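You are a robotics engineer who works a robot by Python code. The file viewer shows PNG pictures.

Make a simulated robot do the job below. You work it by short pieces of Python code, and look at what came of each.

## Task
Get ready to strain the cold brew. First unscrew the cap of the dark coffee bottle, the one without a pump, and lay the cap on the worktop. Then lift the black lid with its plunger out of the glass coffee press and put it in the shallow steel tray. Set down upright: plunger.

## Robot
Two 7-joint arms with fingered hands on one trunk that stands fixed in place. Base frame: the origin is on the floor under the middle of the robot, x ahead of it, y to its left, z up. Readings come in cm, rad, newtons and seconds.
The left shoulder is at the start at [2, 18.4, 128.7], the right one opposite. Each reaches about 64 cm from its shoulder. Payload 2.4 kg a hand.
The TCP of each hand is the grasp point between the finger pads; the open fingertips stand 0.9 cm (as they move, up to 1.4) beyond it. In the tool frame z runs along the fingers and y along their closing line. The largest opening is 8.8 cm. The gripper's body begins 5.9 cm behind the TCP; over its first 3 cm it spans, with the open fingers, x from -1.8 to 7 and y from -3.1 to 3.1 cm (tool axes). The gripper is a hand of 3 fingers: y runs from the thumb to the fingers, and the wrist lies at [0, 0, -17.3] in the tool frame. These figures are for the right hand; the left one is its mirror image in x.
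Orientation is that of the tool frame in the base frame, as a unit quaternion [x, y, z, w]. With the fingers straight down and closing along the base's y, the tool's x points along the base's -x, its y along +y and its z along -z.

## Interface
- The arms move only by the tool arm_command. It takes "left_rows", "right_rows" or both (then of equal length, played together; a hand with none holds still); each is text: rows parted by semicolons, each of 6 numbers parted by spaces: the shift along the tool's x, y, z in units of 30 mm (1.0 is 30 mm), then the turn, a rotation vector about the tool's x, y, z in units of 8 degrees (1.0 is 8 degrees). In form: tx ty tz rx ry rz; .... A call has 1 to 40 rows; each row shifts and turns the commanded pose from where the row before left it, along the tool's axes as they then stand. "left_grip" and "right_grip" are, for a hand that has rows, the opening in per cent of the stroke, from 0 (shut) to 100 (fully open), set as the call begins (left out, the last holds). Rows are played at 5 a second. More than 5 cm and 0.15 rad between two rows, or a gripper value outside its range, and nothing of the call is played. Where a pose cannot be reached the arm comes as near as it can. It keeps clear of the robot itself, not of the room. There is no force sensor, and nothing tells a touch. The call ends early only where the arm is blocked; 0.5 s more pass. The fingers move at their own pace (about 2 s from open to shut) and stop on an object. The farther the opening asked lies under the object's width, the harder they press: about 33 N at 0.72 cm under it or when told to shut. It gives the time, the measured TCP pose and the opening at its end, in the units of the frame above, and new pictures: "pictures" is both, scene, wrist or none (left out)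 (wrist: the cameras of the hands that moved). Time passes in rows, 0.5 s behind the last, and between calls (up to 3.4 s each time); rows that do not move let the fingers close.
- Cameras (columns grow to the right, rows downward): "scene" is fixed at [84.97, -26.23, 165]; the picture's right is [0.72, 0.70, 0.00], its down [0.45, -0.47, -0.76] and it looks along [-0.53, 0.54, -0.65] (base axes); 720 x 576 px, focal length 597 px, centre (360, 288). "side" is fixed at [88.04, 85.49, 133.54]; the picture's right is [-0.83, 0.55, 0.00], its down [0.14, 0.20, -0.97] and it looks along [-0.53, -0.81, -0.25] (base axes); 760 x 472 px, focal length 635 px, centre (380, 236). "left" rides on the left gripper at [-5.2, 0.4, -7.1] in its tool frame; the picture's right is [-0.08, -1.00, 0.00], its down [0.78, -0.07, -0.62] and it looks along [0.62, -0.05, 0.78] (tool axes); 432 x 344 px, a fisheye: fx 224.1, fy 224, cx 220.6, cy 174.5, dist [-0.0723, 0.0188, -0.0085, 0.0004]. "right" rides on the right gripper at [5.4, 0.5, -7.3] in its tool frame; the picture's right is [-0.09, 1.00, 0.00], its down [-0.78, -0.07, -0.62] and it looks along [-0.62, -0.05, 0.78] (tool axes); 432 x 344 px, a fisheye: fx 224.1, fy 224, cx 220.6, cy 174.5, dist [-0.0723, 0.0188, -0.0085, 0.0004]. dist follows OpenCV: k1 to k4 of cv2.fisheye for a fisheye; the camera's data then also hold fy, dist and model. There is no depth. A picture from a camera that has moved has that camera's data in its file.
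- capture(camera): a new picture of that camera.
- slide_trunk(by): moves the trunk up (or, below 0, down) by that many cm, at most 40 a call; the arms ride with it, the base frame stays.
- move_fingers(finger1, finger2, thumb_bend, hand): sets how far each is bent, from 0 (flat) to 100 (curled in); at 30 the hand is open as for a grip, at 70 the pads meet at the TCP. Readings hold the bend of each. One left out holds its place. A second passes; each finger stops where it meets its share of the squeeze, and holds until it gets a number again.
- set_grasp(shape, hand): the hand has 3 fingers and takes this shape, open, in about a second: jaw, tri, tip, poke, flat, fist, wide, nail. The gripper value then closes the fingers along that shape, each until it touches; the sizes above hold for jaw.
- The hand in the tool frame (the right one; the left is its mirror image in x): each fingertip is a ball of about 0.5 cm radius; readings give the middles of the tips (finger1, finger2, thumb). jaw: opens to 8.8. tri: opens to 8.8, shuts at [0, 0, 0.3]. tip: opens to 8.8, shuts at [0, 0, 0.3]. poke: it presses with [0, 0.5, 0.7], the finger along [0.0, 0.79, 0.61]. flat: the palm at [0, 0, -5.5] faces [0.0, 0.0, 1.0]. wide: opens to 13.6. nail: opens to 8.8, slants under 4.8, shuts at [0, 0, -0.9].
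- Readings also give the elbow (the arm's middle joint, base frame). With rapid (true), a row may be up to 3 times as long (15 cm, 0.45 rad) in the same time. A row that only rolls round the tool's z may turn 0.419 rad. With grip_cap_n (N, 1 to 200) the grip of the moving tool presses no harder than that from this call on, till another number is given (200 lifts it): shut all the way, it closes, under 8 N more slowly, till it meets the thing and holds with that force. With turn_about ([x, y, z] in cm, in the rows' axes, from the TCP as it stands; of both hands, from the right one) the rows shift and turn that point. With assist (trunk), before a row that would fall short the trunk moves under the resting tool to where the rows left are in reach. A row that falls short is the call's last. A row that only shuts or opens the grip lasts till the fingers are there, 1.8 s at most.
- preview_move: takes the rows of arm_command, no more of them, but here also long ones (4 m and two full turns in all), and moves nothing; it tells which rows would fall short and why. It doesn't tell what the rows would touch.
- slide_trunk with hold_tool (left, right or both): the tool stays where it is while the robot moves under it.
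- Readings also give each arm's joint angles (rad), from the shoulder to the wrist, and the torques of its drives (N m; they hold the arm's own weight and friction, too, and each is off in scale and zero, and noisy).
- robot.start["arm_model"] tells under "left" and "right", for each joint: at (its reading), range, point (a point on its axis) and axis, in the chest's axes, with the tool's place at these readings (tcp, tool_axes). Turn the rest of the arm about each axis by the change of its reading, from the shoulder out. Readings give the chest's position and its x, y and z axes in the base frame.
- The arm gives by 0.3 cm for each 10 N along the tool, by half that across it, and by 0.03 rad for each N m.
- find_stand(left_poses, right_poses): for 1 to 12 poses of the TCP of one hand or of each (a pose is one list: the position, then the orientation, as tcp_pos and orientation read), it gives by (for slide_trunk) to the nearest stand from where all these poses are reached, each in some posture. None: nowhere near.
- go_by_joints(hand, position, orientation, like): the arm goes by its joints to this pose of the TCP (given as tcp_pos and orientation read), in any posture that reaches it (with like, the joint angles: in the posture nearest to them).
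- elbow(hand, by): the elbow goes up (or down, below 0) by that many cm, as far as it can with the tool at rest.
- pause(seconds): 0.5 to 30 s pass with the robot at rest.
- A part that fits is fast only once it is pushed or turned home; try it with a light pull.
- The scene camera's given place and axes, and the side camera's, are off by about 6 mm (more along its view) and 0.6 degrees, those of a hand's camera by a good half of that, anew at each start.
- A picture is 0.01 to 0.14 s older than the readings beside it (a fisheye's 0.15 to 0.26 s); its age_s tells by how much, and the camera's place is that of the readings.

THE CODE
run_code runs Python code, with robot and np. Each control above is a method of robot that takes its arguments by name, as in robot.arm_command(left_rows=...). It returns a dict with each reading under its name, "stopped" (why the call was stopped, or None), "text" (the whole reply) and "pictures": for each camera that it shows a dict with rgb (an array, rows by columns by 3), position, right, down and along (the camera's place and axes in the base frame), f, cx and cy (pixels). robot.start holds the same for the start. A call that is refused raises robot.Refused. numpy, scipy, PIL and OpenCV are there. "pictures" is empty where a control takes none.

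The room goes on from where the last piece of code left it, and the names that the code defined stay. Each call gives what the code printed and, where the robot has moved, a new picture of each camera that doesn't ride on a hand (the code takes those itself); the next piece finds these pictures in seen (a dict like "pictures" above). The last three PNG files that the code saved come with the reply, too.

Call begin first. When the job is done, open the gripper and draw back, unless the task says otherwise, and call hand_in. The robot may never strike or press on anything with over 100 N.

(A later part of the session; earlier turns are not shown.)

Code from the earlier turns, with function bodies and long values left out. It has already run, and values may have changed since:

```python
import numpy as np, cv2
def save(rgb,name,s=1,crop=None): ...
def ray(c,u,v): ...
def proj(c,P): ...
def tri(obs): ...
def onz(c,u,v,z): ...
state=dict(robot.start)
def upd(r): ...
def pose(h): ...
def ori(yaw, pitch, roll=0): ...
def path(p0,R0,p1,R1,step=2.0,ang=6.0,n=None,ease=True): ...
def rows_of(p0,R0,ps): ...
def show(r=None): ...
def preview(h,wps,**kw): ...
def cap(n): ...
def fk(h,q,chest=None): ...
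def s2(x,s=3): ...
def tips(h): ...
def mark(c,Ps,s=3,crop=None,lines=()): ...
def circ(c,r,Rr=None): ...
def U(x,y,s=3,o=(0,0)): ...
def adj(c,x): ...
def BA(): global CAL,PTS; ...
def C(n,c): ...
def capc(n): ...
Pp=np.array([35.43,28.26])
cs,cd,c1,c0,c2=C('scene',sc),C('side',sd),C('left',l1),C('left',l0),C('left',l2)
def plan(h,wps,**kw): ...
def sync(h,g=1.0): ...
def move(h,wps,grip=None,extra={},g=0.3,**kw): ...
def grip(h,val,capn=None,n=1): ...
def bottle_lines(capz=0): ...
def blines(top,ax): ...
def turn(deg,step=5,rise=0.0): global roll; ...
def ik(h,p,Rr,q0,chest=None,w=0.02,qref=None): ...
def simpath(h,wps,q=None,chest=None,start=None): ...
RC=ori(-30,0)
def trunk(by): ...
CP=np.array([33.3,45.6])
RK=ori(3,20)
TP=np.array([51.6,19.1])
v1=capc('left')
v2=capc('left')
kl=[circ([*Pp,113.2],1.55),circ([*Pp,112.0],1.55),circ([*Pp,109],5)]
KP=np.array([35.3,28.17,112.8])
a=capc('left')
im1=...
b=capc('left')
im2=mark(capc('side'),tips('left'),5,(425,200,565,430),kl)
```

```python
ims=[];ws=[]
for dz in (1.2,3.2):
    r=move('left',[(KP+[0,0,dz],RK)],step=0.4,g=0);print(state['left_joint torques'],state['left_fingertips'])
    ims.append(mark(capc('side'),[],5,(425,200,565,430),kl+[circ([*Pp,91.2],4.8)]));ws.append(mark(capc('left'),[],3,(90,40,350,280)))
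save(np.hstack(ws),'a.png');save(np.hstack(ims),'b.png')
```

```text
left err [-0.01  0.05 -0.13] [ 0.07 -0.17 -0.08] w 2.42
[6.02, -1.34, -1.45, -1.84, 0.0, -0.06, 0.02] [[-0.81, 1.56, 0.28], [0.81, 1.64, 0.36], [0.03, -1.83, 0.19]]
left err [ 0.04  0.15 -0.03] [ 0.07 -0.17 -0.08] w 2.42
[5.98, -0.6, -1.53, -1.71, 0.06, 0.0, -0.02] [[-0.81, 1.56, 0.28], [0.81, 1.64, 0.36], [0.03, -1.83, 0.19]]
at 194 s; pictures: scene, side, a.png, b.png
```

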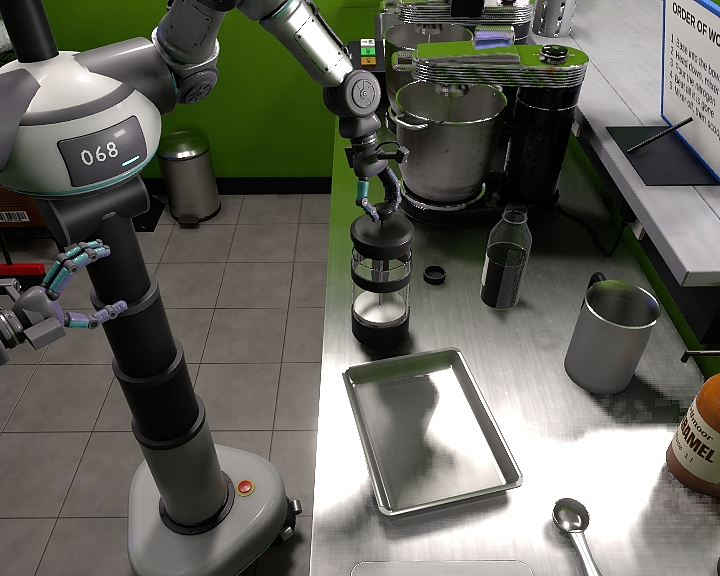

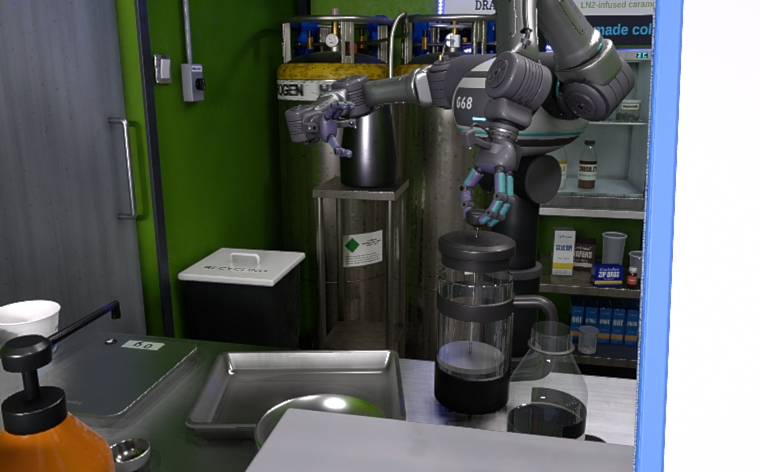

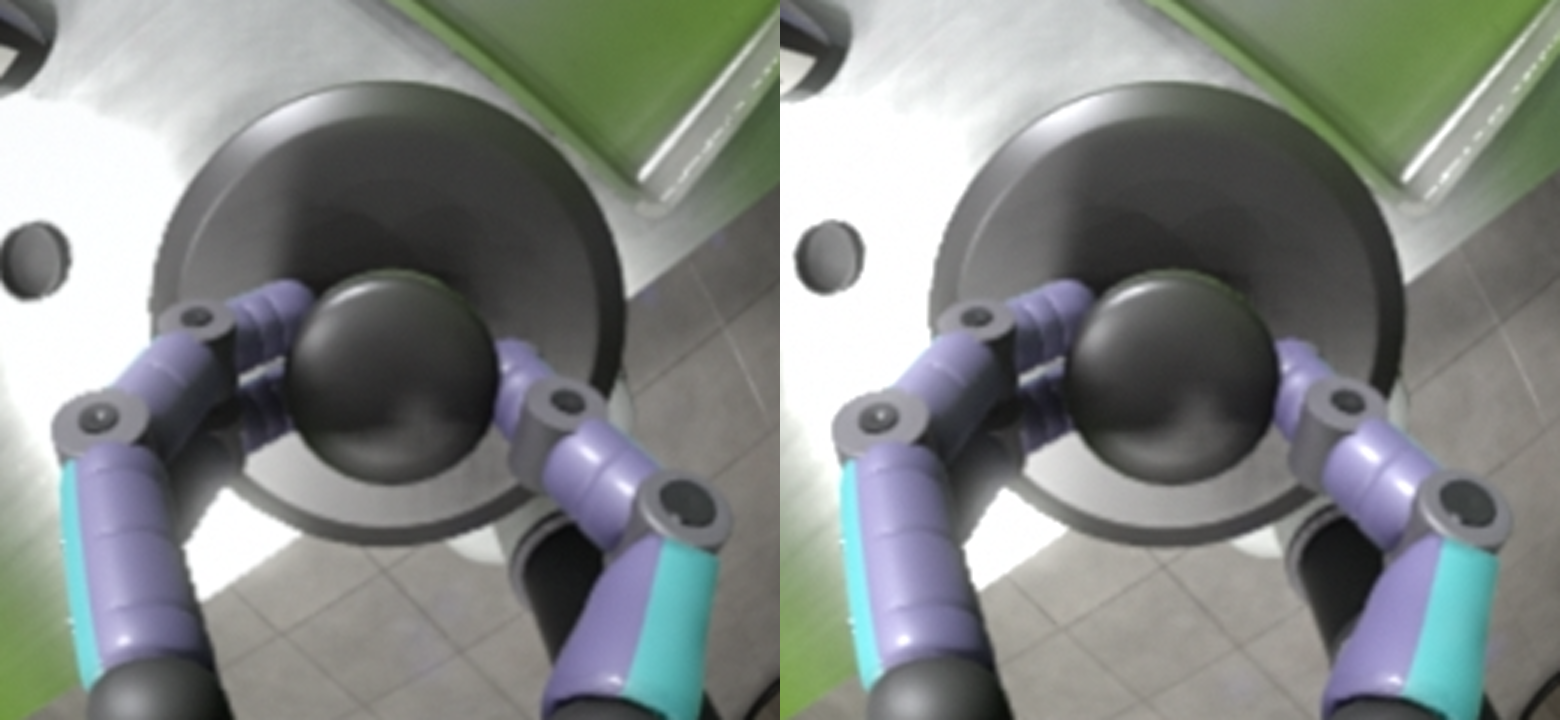

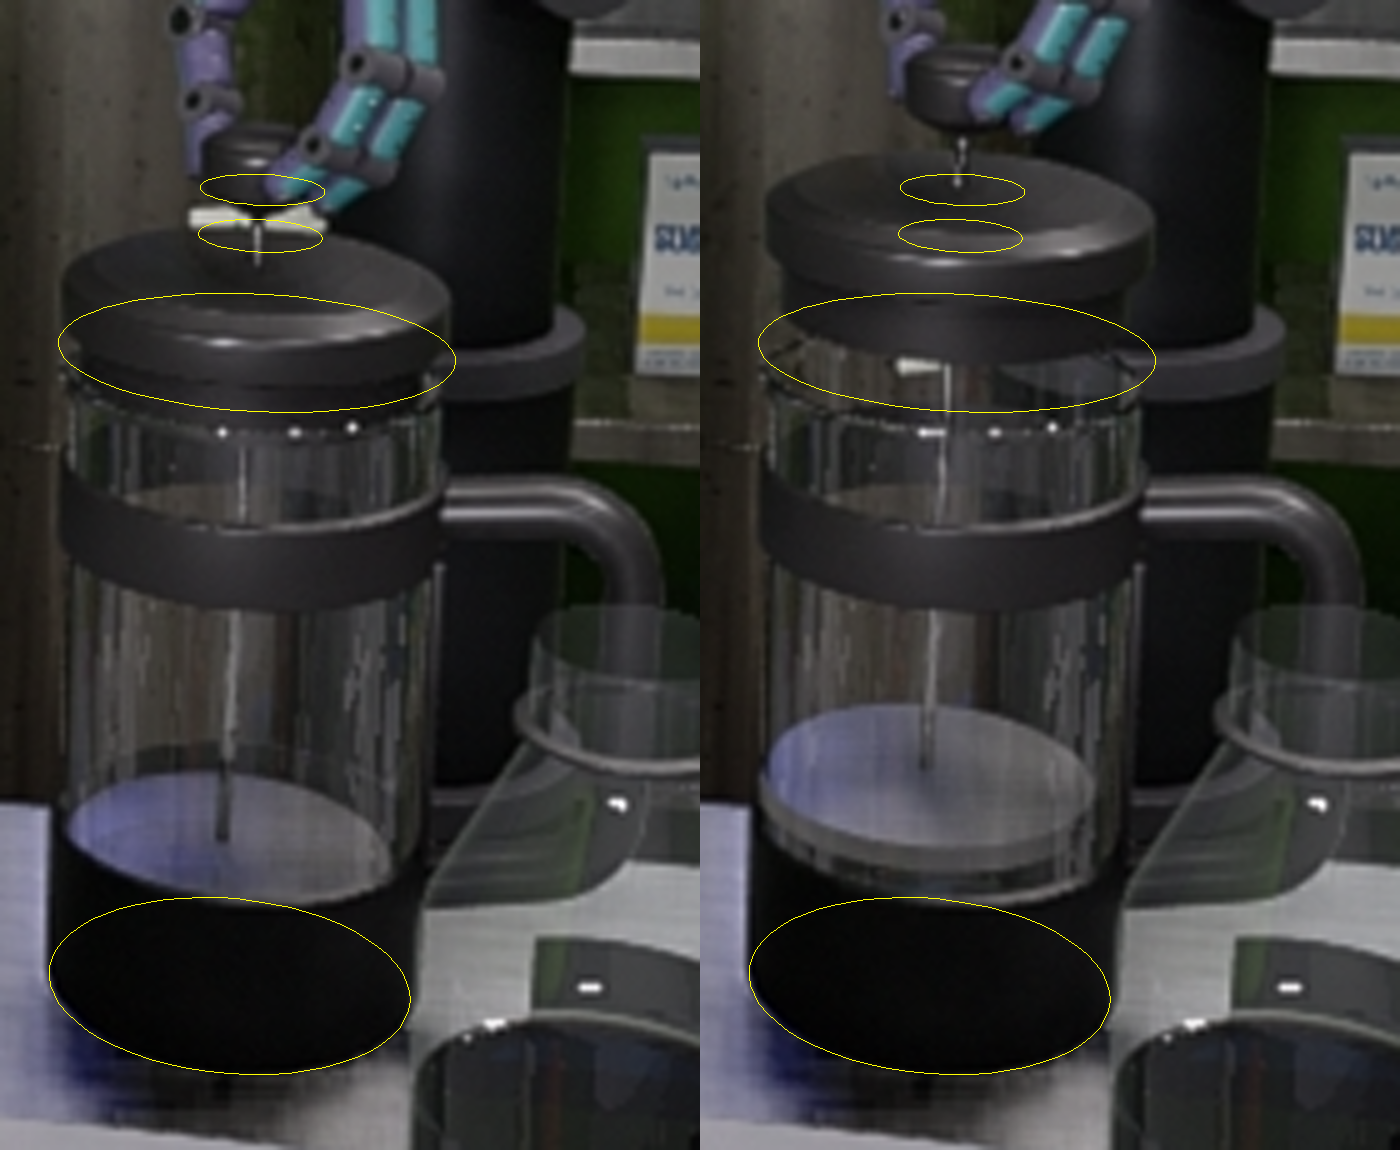

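```python
KP2=KP+[-0.17,0.1,0]
ims=[];ws=[]
for dz in (8,12.5):
    r=move('left',[(KP2+[0,0,dz],RK)],step=0.7,g=0);print(state['left_joint torques'],state['left_joint angles'])
    ims.append(mark(capc('side'),[],3.5,(415,120,565,430),[circ([*Pp,108.3],4.8),circ([*Pp,91.2],4.8)]));ims.append(mark(capc('scene'),[],5,(330,140,440,357),[circ([*Pp,108.3],4.8),circ([*Pp,91.2],4.8)]))
save(np.hstack([i[:1080] for i in ims]),'b.png')
```

```text
left err [ 0.06  0.02 -0.17] [ 0.31  0.2  -0.15] w 2.42
[5.67, -0.73, -1.91, -1.89, 0.11, 0.08, -0.02] [2.559, -0.222, -0.607, 1.99, 1.073, -0.67, 0.415]
left err [ 0.12  0.16 -0.04] [ 0.31  0.2  -0.15] w 2.43
[5.39, 0.15, -1.98, -2.21, 0.11, 0.1, -0.01] [2.646, -0.265, -0.665, 1.918, 0.916, -0.817, 0.567]
at 198 s; pictures: scene, side
```

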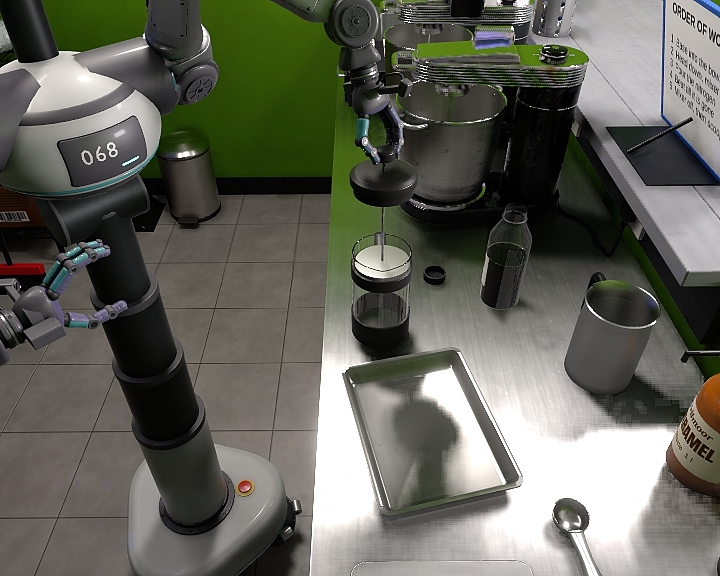

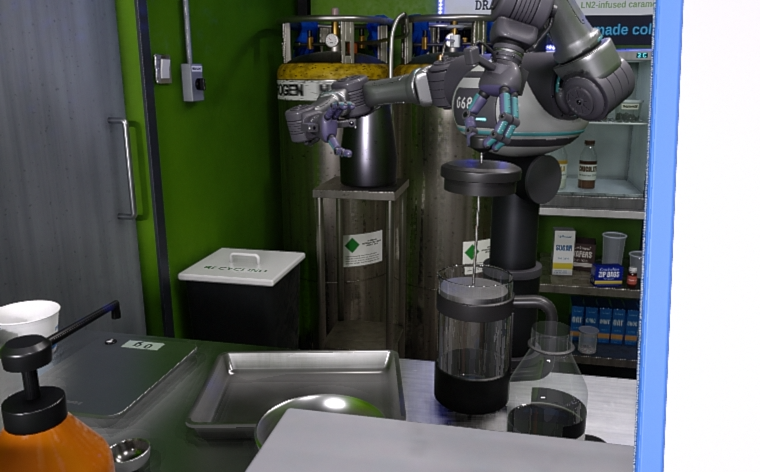

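```python
r=move('left',[(KP2+[0,0,15.5],RK)],step=0.6,g=0)
trunk(3.5);show()
d1=capc('side');s1=capc('scene')
pl,Rl=pose('left');kc=pl+[0.1,-0.05,-0.2]
kl2=[circ(kc+[0,0,0.6],1.55),circ(kc-[0,0,3.6],5),circ(kc-[0,0,18.6],4.2),np.array([kc,kc-[0,0,18.6]])]
save(np.hstack([mark(d1,[],5,(425,70,545,300),kl2),mark(s1,[],5,(325,80,445,310),kl2)]),'b.png')
save(mark(capc('left'),[],3,(90,40,350,280)),'a.png')
```

```text
left err [-0.01  0.13 -0.18] [ 0.42  0.2  -0.13] w 2.43
left [-0.18 -0.02  0.09] None
right [-0.16 -0.02  0.07] None
left [35.31, 28.29, 131.71] [-0.024, 0.985, 0.007, 0.172] w 2.43 el [13.78, 12.95, 154.8] q [2.683, -0.297, -0.714, 1.854, 0.857, -0.932, 0.634]
right [31.12, -11.01, 126.94] [0.0, 0.707, 0.707, 0.001] w 6.9 el [12.52, -39.87, 131.75] q [1.288, 1.206, 1.604, 1.873, -0.016, -0.902, -1.817]
chest [0.05, 0.0, 134.56] t 200.8 stopped None
at 201 s; pictures: scene, side, b.png, a.png
```

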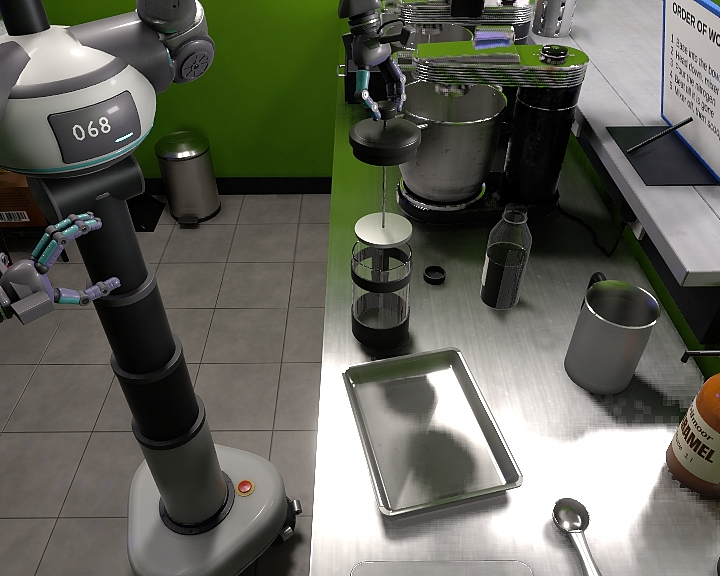

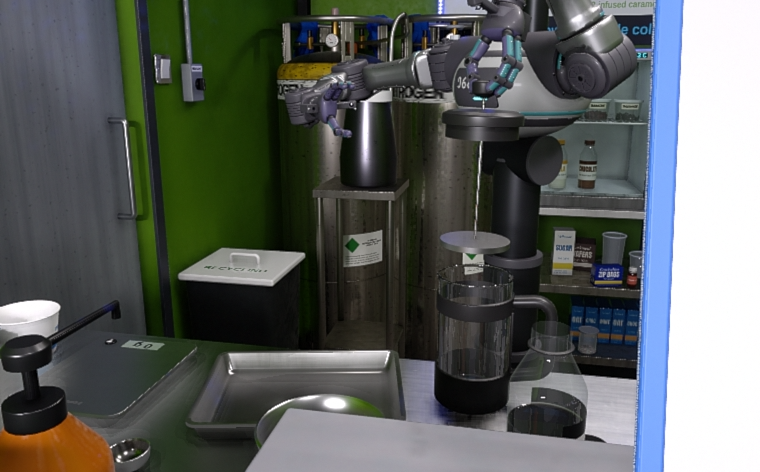

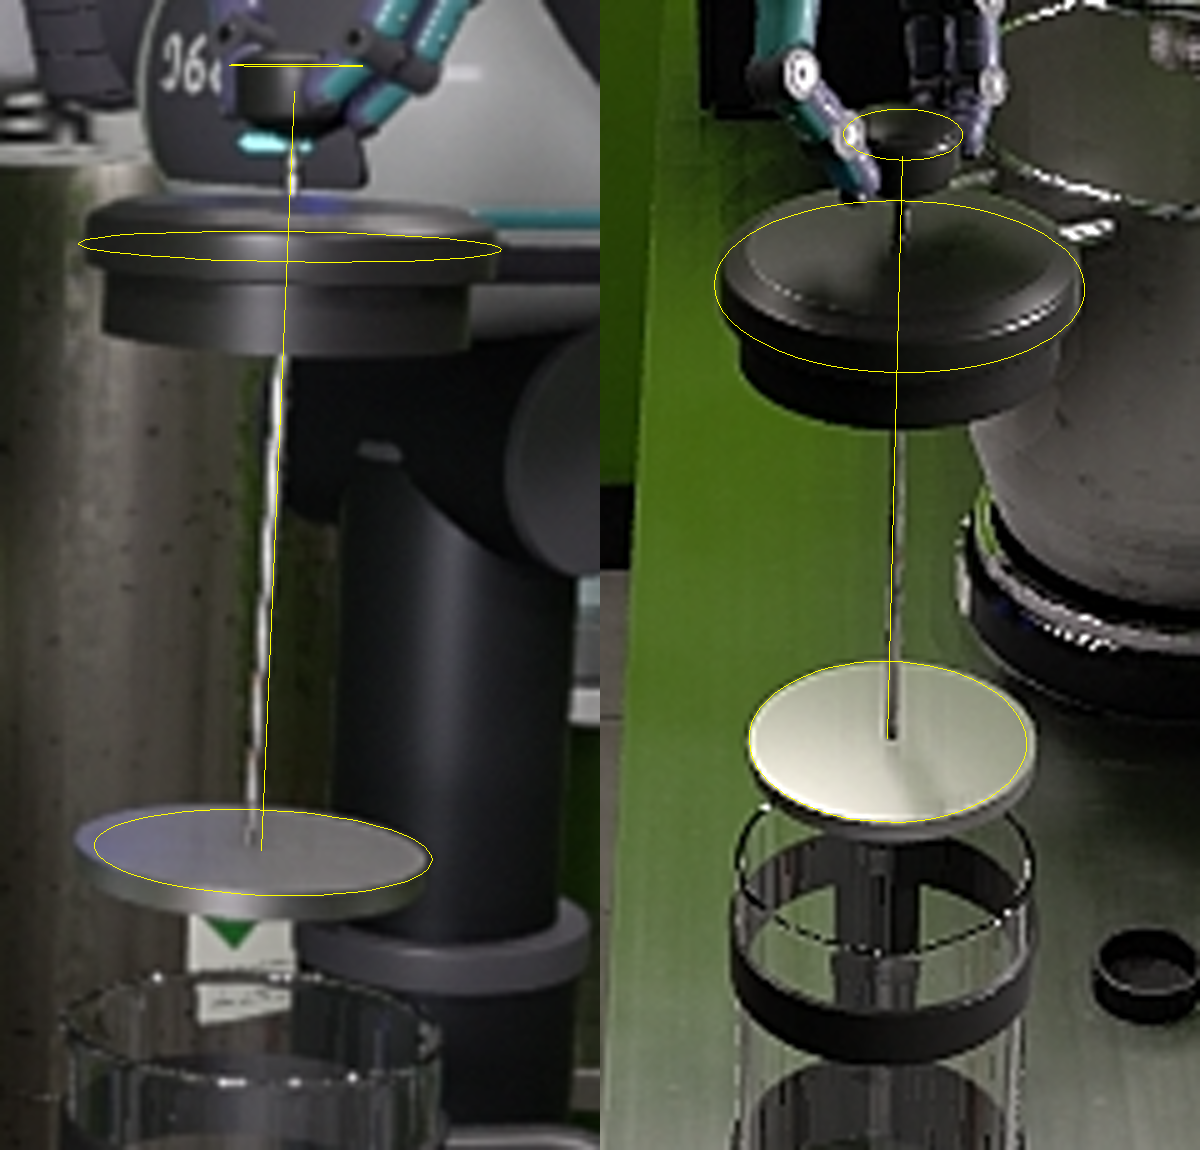

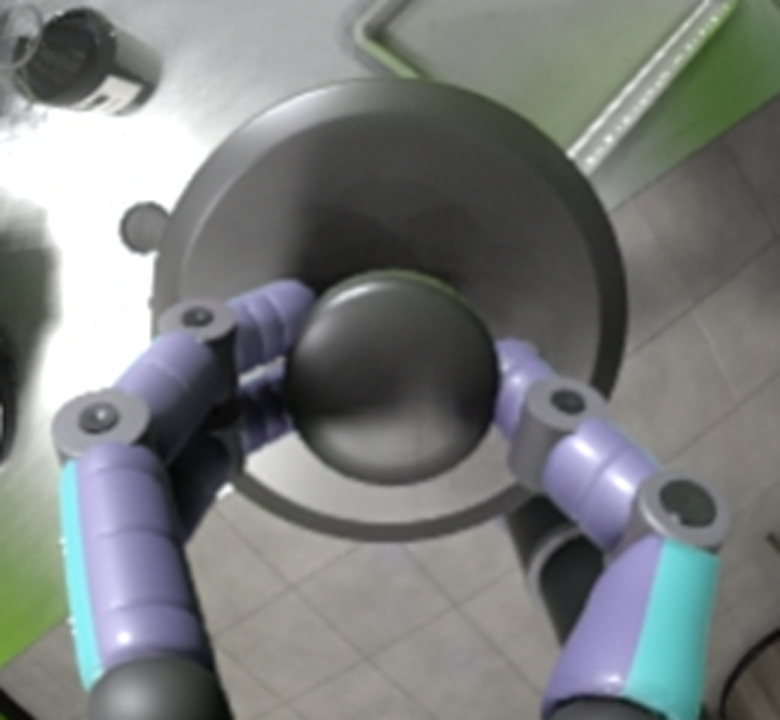

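```python
RK2=ori(1,19.5)
preview('left',[([47,20,131.7],RK2),([49,19.6,124],RK2)],step=1.2)
r=move('left',[([47,20,131.7],RK2),([49,19.6,124],RK2)],step=1.1,g=0.3);show()
trunk(-5)
preview('left',[([*TP,113],RK2),([*TP,110.3],RK2)])
r=move('left',[([*TP,113],RK2)],step=0.9,g=0.3);show();print(state['left_joint torques'])
d1=capc('side');s1=capc('scene')
pl,Rl=pose('left');kc=pl+[0.1,-0.05,-0.2]
kl2=[circ(kc+[0,0,0.6],1.55),circ(kc-[0,0,3.6],5),circ(kc-[0,0,18.6],4.3),np.array([kc,kc-[0,0,18.6]]),circ([kc[0],kc[1],91.4],4.3)]
save(np.hstack([mark(d1,[],4,(250,200,420,450),kl2),mark(s1,[],4,(330,240,530,490),kl2)]),'b.png')
print(kc)
```

```text
24 every row is in reach
left fingertips at the last pose, as now bent (base frame): [[49.9, 21.3, 123.8], [48.4, 21.3, 123.3], [49.2, 17.9, 123.6]]
left err [ 0.12  0.07 -0.24] [0.05 0.39 0.06] w 2.44
left [49.12, 19.67, 123.76] [-0.009, 0.986, 0.002, 0.166] w 2.44 el [22.49, 14.23, 146.15] q [2.182, -0.23, -0.463, 1.127, 0.674, -0.874, 1.201]
right [31.12, -11.02, 126.96] [0.0, 0.707, 0.707, 0.001] w 6.9 el [12.4, -39.96, 131.96] q [1.286, 1.206, 1.602, 1.873, -0.016, -0.902, -1.819]
chest [-0.08, 0.08, 134.72] t 206.4 stopped None
left [-0.01 -0.1   0.23] None
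right [-0.05 -0.02 -0.11] None
8 every row is in reach
left fingertips at the last pose, as now bent (base frame): [[52.4, 20.7, 110.1], [50.9, 20.7, 109.6], [51.7, 17.4, 110.0]]
left err [-0.14  0.19 -0.28] [0.05 0.39 0.06] w 2.44
left [51.46, 19.29, 112.72] [-0.009, 0.986, 0.002, 0.166] w 2.44 el [24.97, 15.38, 136.1] q [1.93, -0.187, -0.478, 0.88, 0.661, -0.84, 1.279]
right [31.02, -11.01, 122.08] [0.0, 0.707, 0.707, 0.001] w 6.9 el [12.44, -39.85, 126.65] q [1.276, 1.206, 1.618, 1.871, -0.021, -0.904, -1.81]
chest [-0.01, 0.05, 129.67] t 210.0 stopped None
[8.47, -0.43, -1.34, -2.05, 0.08, 0.24, -0.03]
[ 51.56  19.24 112.52]
at 210 s; pictures: scene, side, b.png
```

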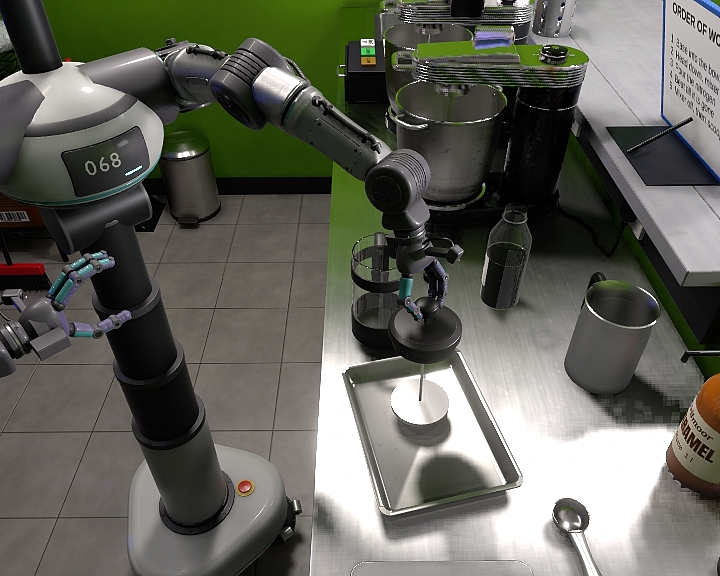

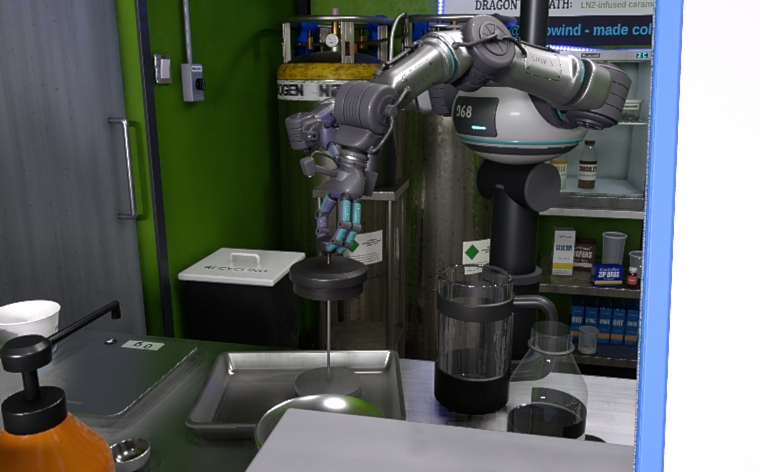

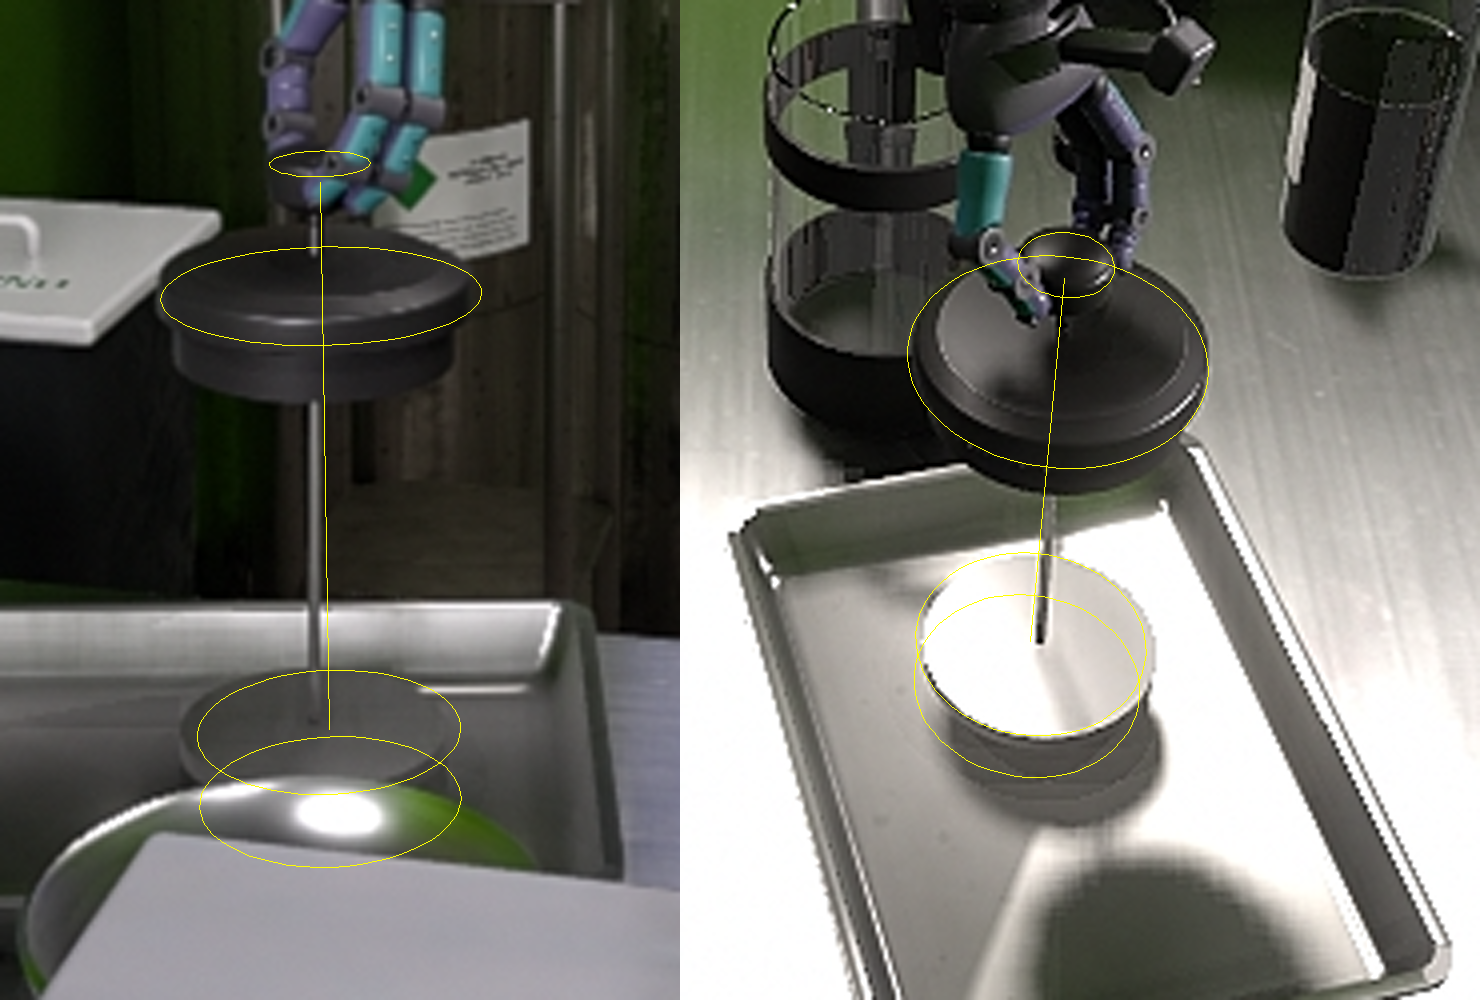

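```python
RK3=ori(1,18.9);TP=np.array([52.0,18.9])
r=move('left',[([*TP,111.8],RK3)],step=0.5,g=0.4);base=np.array(state['left_joint torques']);print(base)
ims=[]
for z in (111.3,111.1,110.95,110.8,110.65,110.5,110.35):
    r=move('left',[([*TP,z],RK3)],step=0.4,g=0);t=np.array(state['left_joint torques']);print(z,state['left_tcp_pos'],t)
    ims.append(mark(capc('scene'),[],4,(380,370,460,450)))
    if t[0]<base[0]-1.0 and t[3]>base[3]+0.3: break
save(np.hstack(ims),'a.png')
d1=capc('side');s1=capc('scene')
pl,Rl=pose('left');kc=pl+[0.1,-0.05,-0.2]
kl2=[np.array([kc,kc-[0,0,18.6]])]
save(np.hstack([mark(d1,[],4,(250,200,420,450),kl2),mark(s1,[],4,(330,240,530,490),kl2)]),'b.png')
```

```text
left err [ 0.04  0.11 -0.16] [ 0.08 -0.1  -0.06] w 2.44
[ 8.7   0.46 -1.42 -2.3   0.04  0.25  0.  ]
left err [ 0.03  0.07 -0.08] [ 0.08 -0.21 -0.06] w 2.44
111.3 [52.03, 18.97, 111.22] [ 8.44  0.49 -1.54 -2.38  0.02  0.14  0.  ]
left err [-0.03 -0.02  0.06] [ 0.08 -0.21 -0.06] w 2.44
111.1 [51.97, 18.88, 111.16] [ 8.37 -0.04 -1.32 -2.17  0.03  0.2  -0.02]
left err [-0.06  0.05 -0.06] [ 0.08 -0.21 -0.06] w 2.44
110.95 [51.94, 18.95, 110.89] [ 8.32  0.38 -1.56 -2.31  0.01  0.13  0.02]
left err [-0.08  0.1   0.06] [ 0.08 -0.21 -0.06] w 2.44
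110.8 [51.92, 19.0, 110.86] [ 6.52  0.68 -0.98 -1.33 -0.01  0.   -0.06]
at 213 s; pictures: scene, side, a.png, b.png
```

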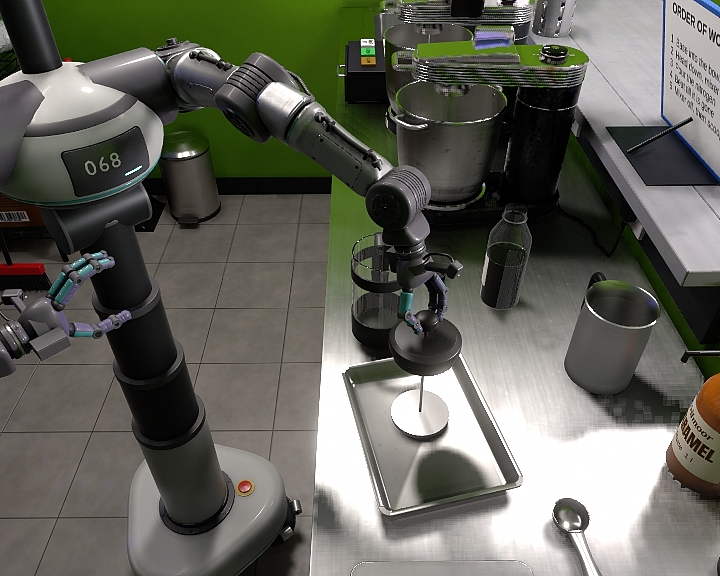

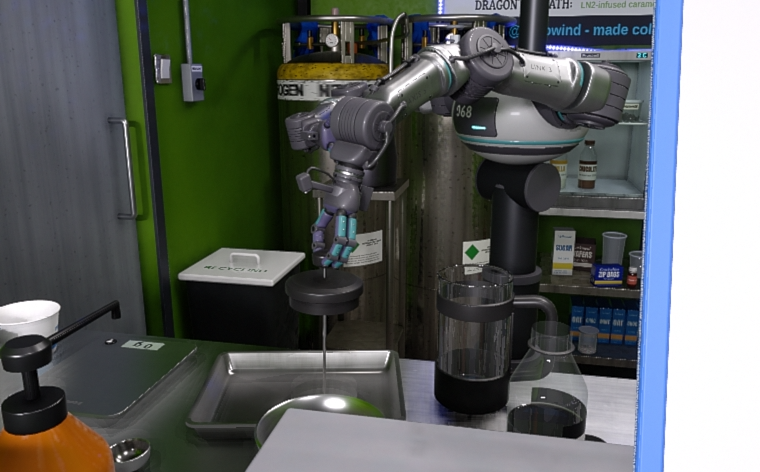

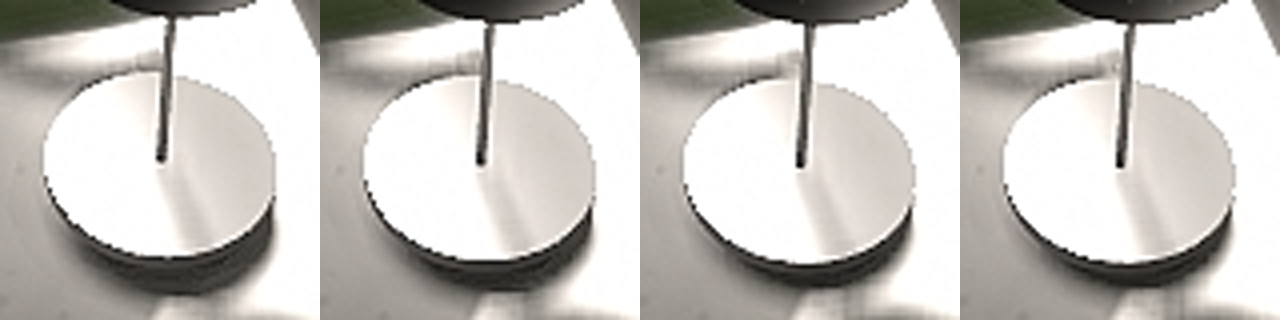

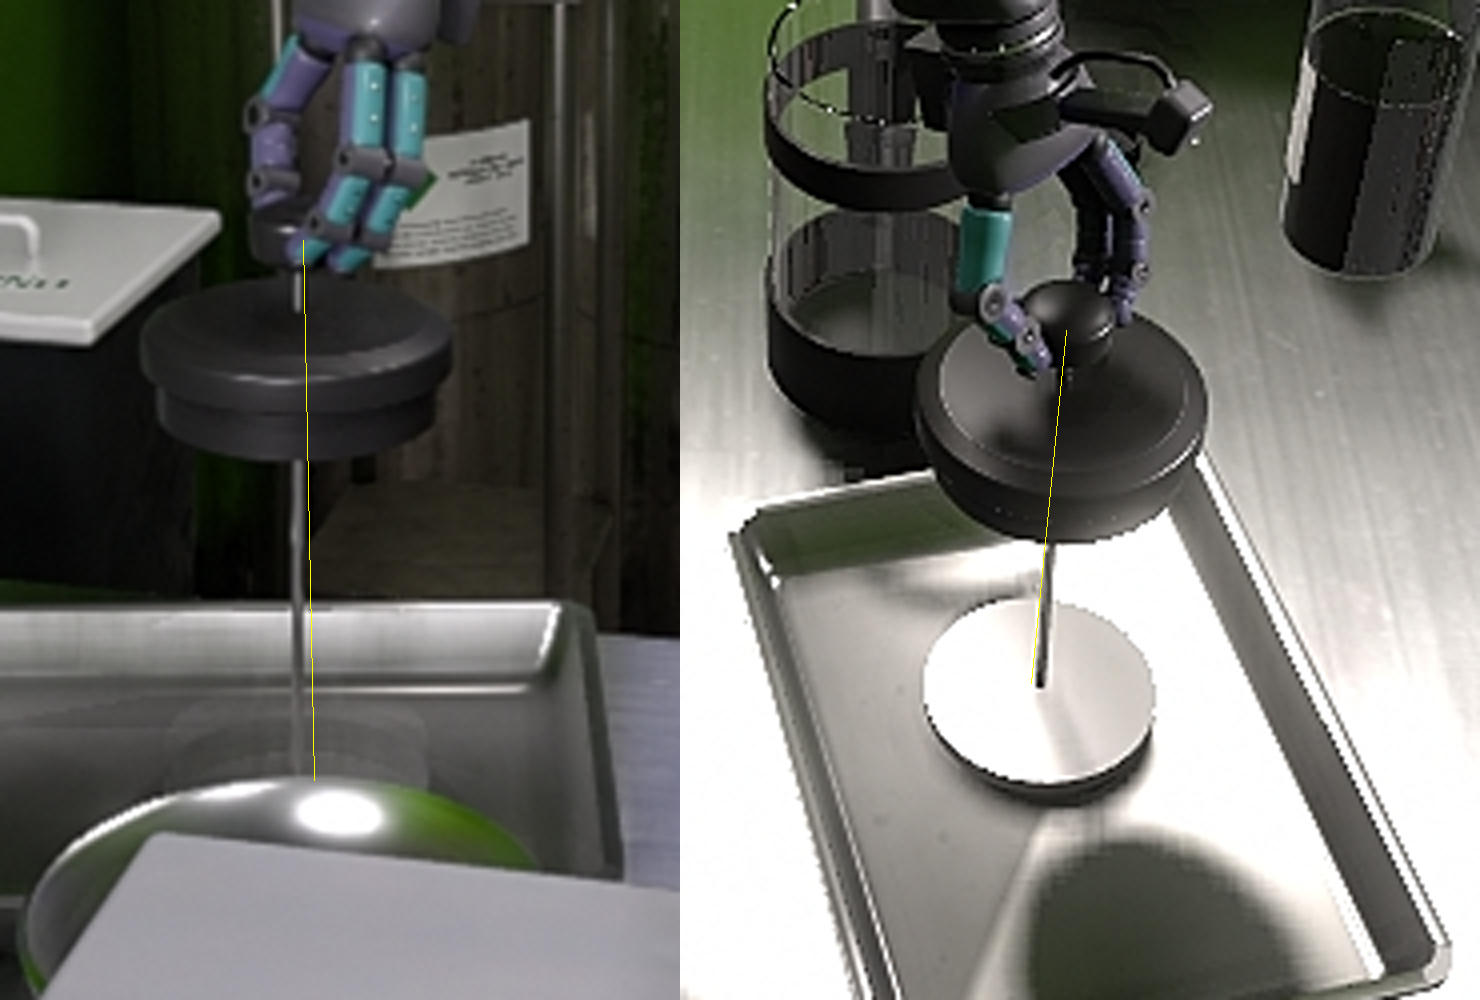

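```python
grip('left',34,n=3)
grip('left',46,n=3)
r=upd(robot.pause(seconds=0.7))
grip('left',75,n=2)
a=capc('left')
r=move('left',[([TP[0]-0.6,TP[1],114.5],RK3)],step=0.7,g=0.3)
r=move('left',[([46,19.5,122],RK3)],step=1.5,g=0.3);show()
b=capc('left')
save(np.hstack([mark(a,[],2),mark(b,[],2)]),'a.png')
save(np.hstack([mark(capc('side'),[],4,(250,200,420,450)),mark(capc('scene'),[],4,(330,240,530,490))]),'b.png')
```

```text
left w 2.91 [58.0, 59.0, 56.0] [[-0.73, 1.87, 0.16], [0.74, 1.73, 0.25], [0.02, -2.23, 0.28]] [52.04, 18.97, 110.69] None
left w 4.07 [52.0, 52.0, 51.0] [[-0.88, 2.53, 0.33], [0.78, 2.53, 0.22], [0.04, -2.74, 0.27]] [52.04, 18.96, 110.72] None
left w 6.44 [40.0, 41.0, 41.0] [[-0.82, 3.78, 0.3], [0.81, 3.84, 0.3], [-0.03, -3.9, 0.29]] [52.04, 18.96, 110.71] None
left err [ 0.08 -0.05  0.1 ] [ 0.08 -0.21 -0.06] w 6.44
left err [ 0.11 -0.03  0.  ] [-0.27  0.26 -0.11] w 6.44
left [46.11, 19.47, 122.0] [-0.008, 0.987, -0.001, 0.162] w 6.44 el [19.76, 13.75, 145.14] q [2.382, -0.234, -0.372, 1.34, 0.593, -0.848, 1.192]
right [31.01, -11.02, 122.09] [0.0, 0.707, 0.707, 0.001] w 6.9 el [12.35, -39.76, 126.61] q [1.274, 1.206, 1.618, 1.869, -0.021, -0.904, -1.812]
chest [-0.02, 0.04, 129.72] t 222.4 stopped None
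at 222 s; pictures: scene, side, a.png, b.png
```

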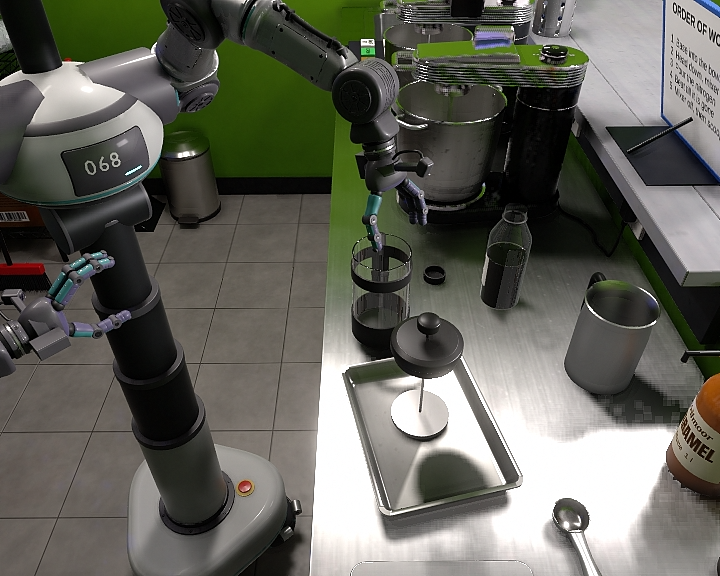

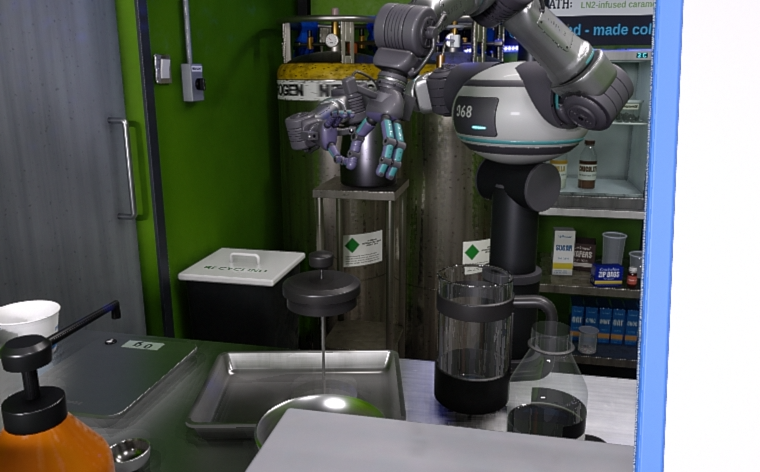

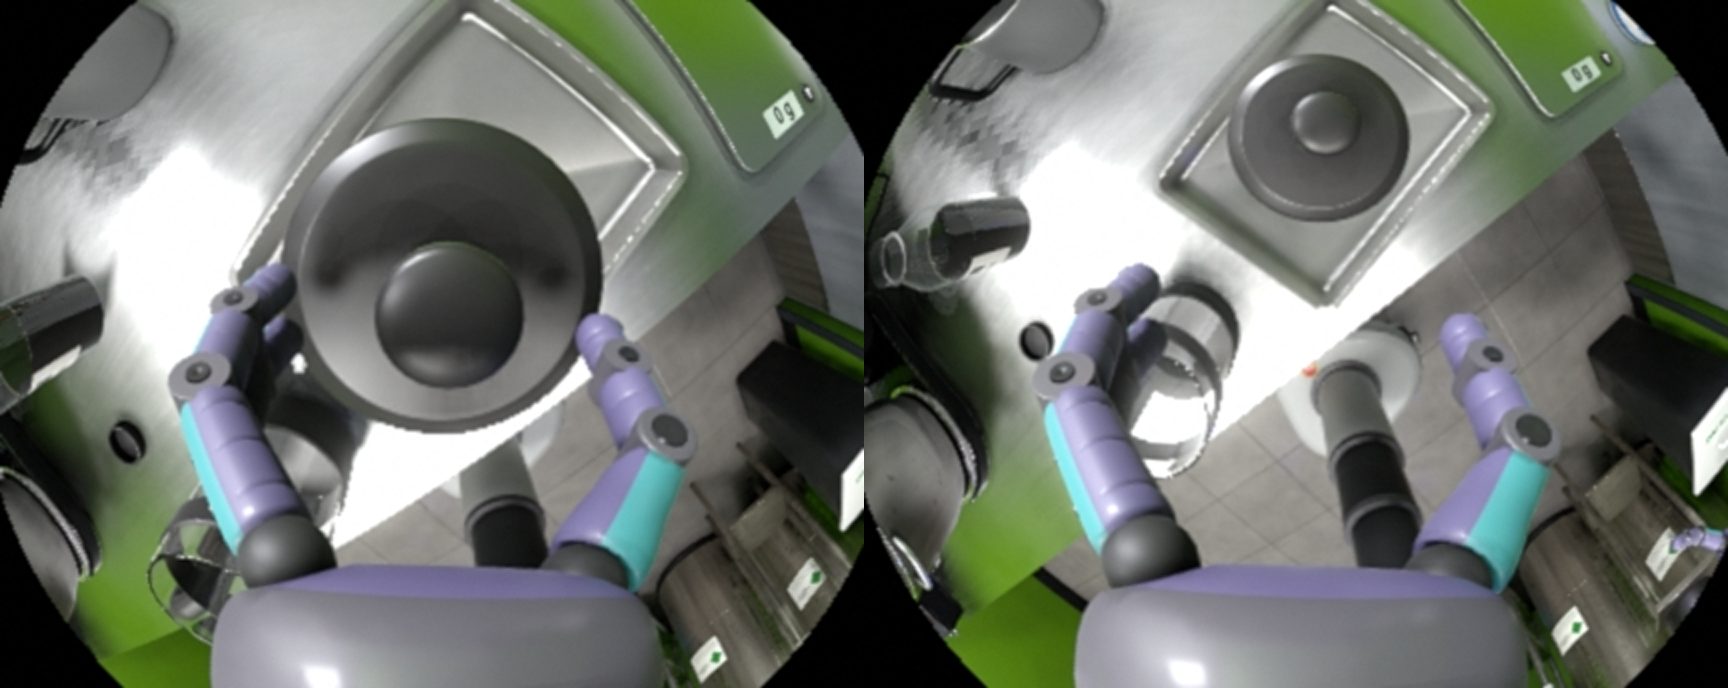

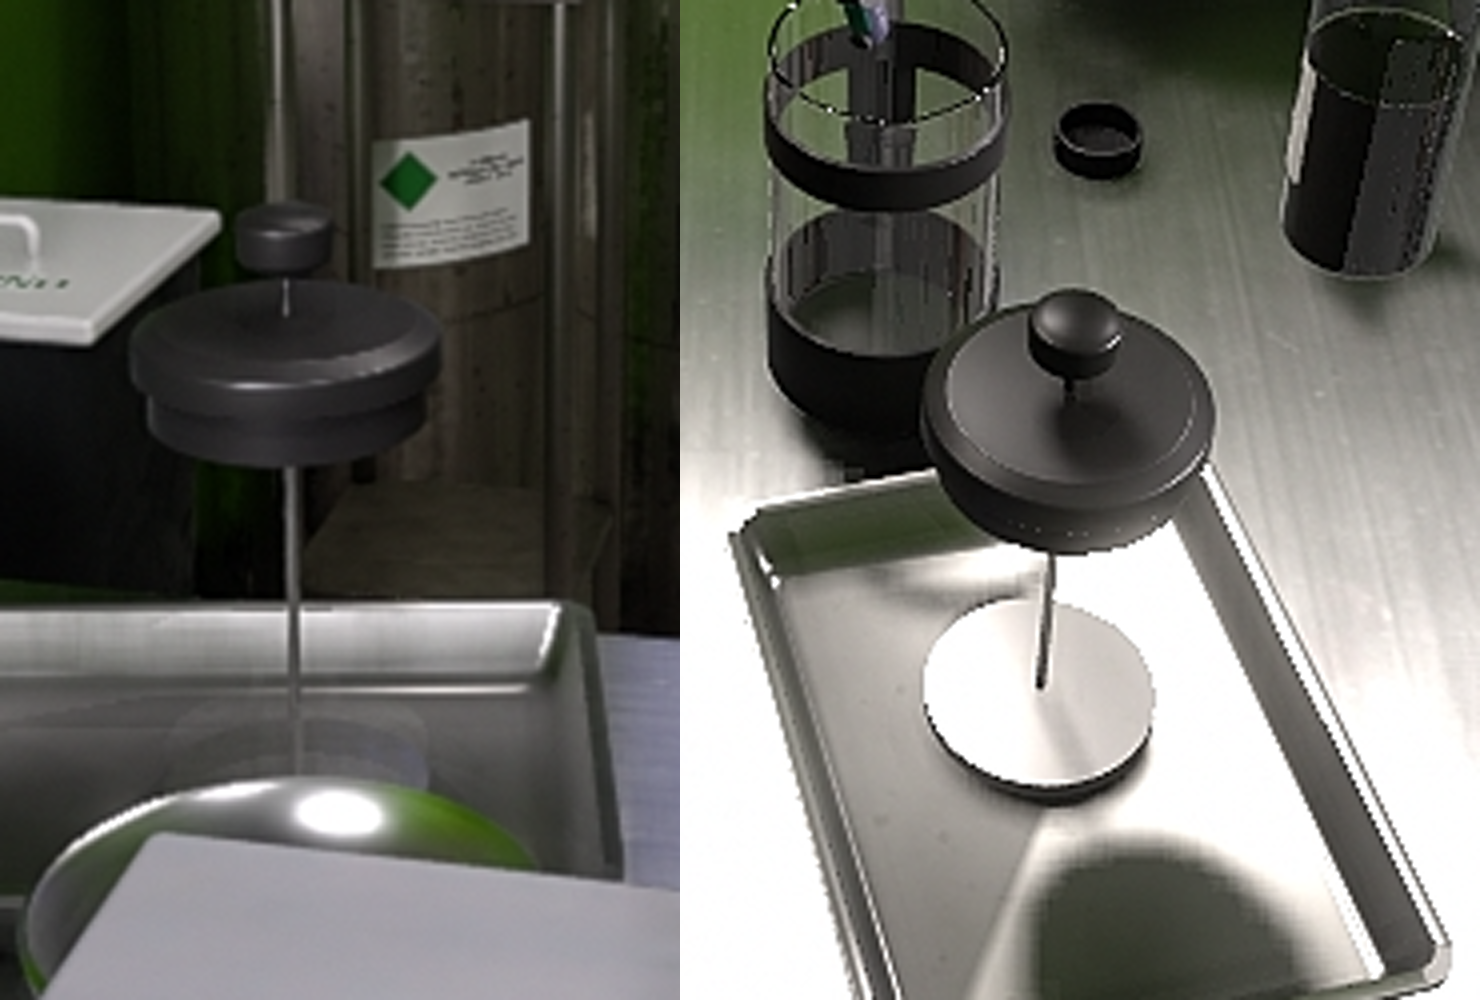

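```python
r=move('left',[([32,24,131],ori(0,10))],step=1.8,grip=100);grip('right',100)
r=upd(robot.pause(seconds=3));show()
s1=capc('scene');d1=capc('side')
save(np.hstack([mark(cs,[],2,(320,0,720,576)),mark(s1,[],2,(320,0,720,576))]),'a.png')
save(np.vstack([mark(cd,[],2,(0,200,660,472)),mark(d1,[],2,(0,200,660,472))]),'b.png')
```

```text
left err [ 0.01 -0.03  0.02] [-0.03 -0.33  0.34] w 8.81
right w 8.76 [30.0, 30.0, 30.0] [[0.78, 4.89, 0.23], [-0.84, 4.94, 0.28], [0.04, -5.1, 0.31]] [31.01, -11.01, 122.08] None
left [32.04, 23.96, 131.01] [-0.003, 0.996, 0.0, 0.09] w 8.81 el [9.47, 13.8, 152.09] q [2.918, -0.241, -0.461, 1.787, 0.424, -1.115, 1.021]
right [31.0, -11.02, 122.08] [0.0, 0.707, 0.707, 0.001] w 8.76 el [12.59, -39.79, 126.69] q [1.274, 1.206, 1.618, 1.869, -0.021, -0.904, -1.812]
chest [-0.03, 0.04, 129.72] t 228.8 stopped None
at 229 s; pictures: scene, side, a.png, b.png
```

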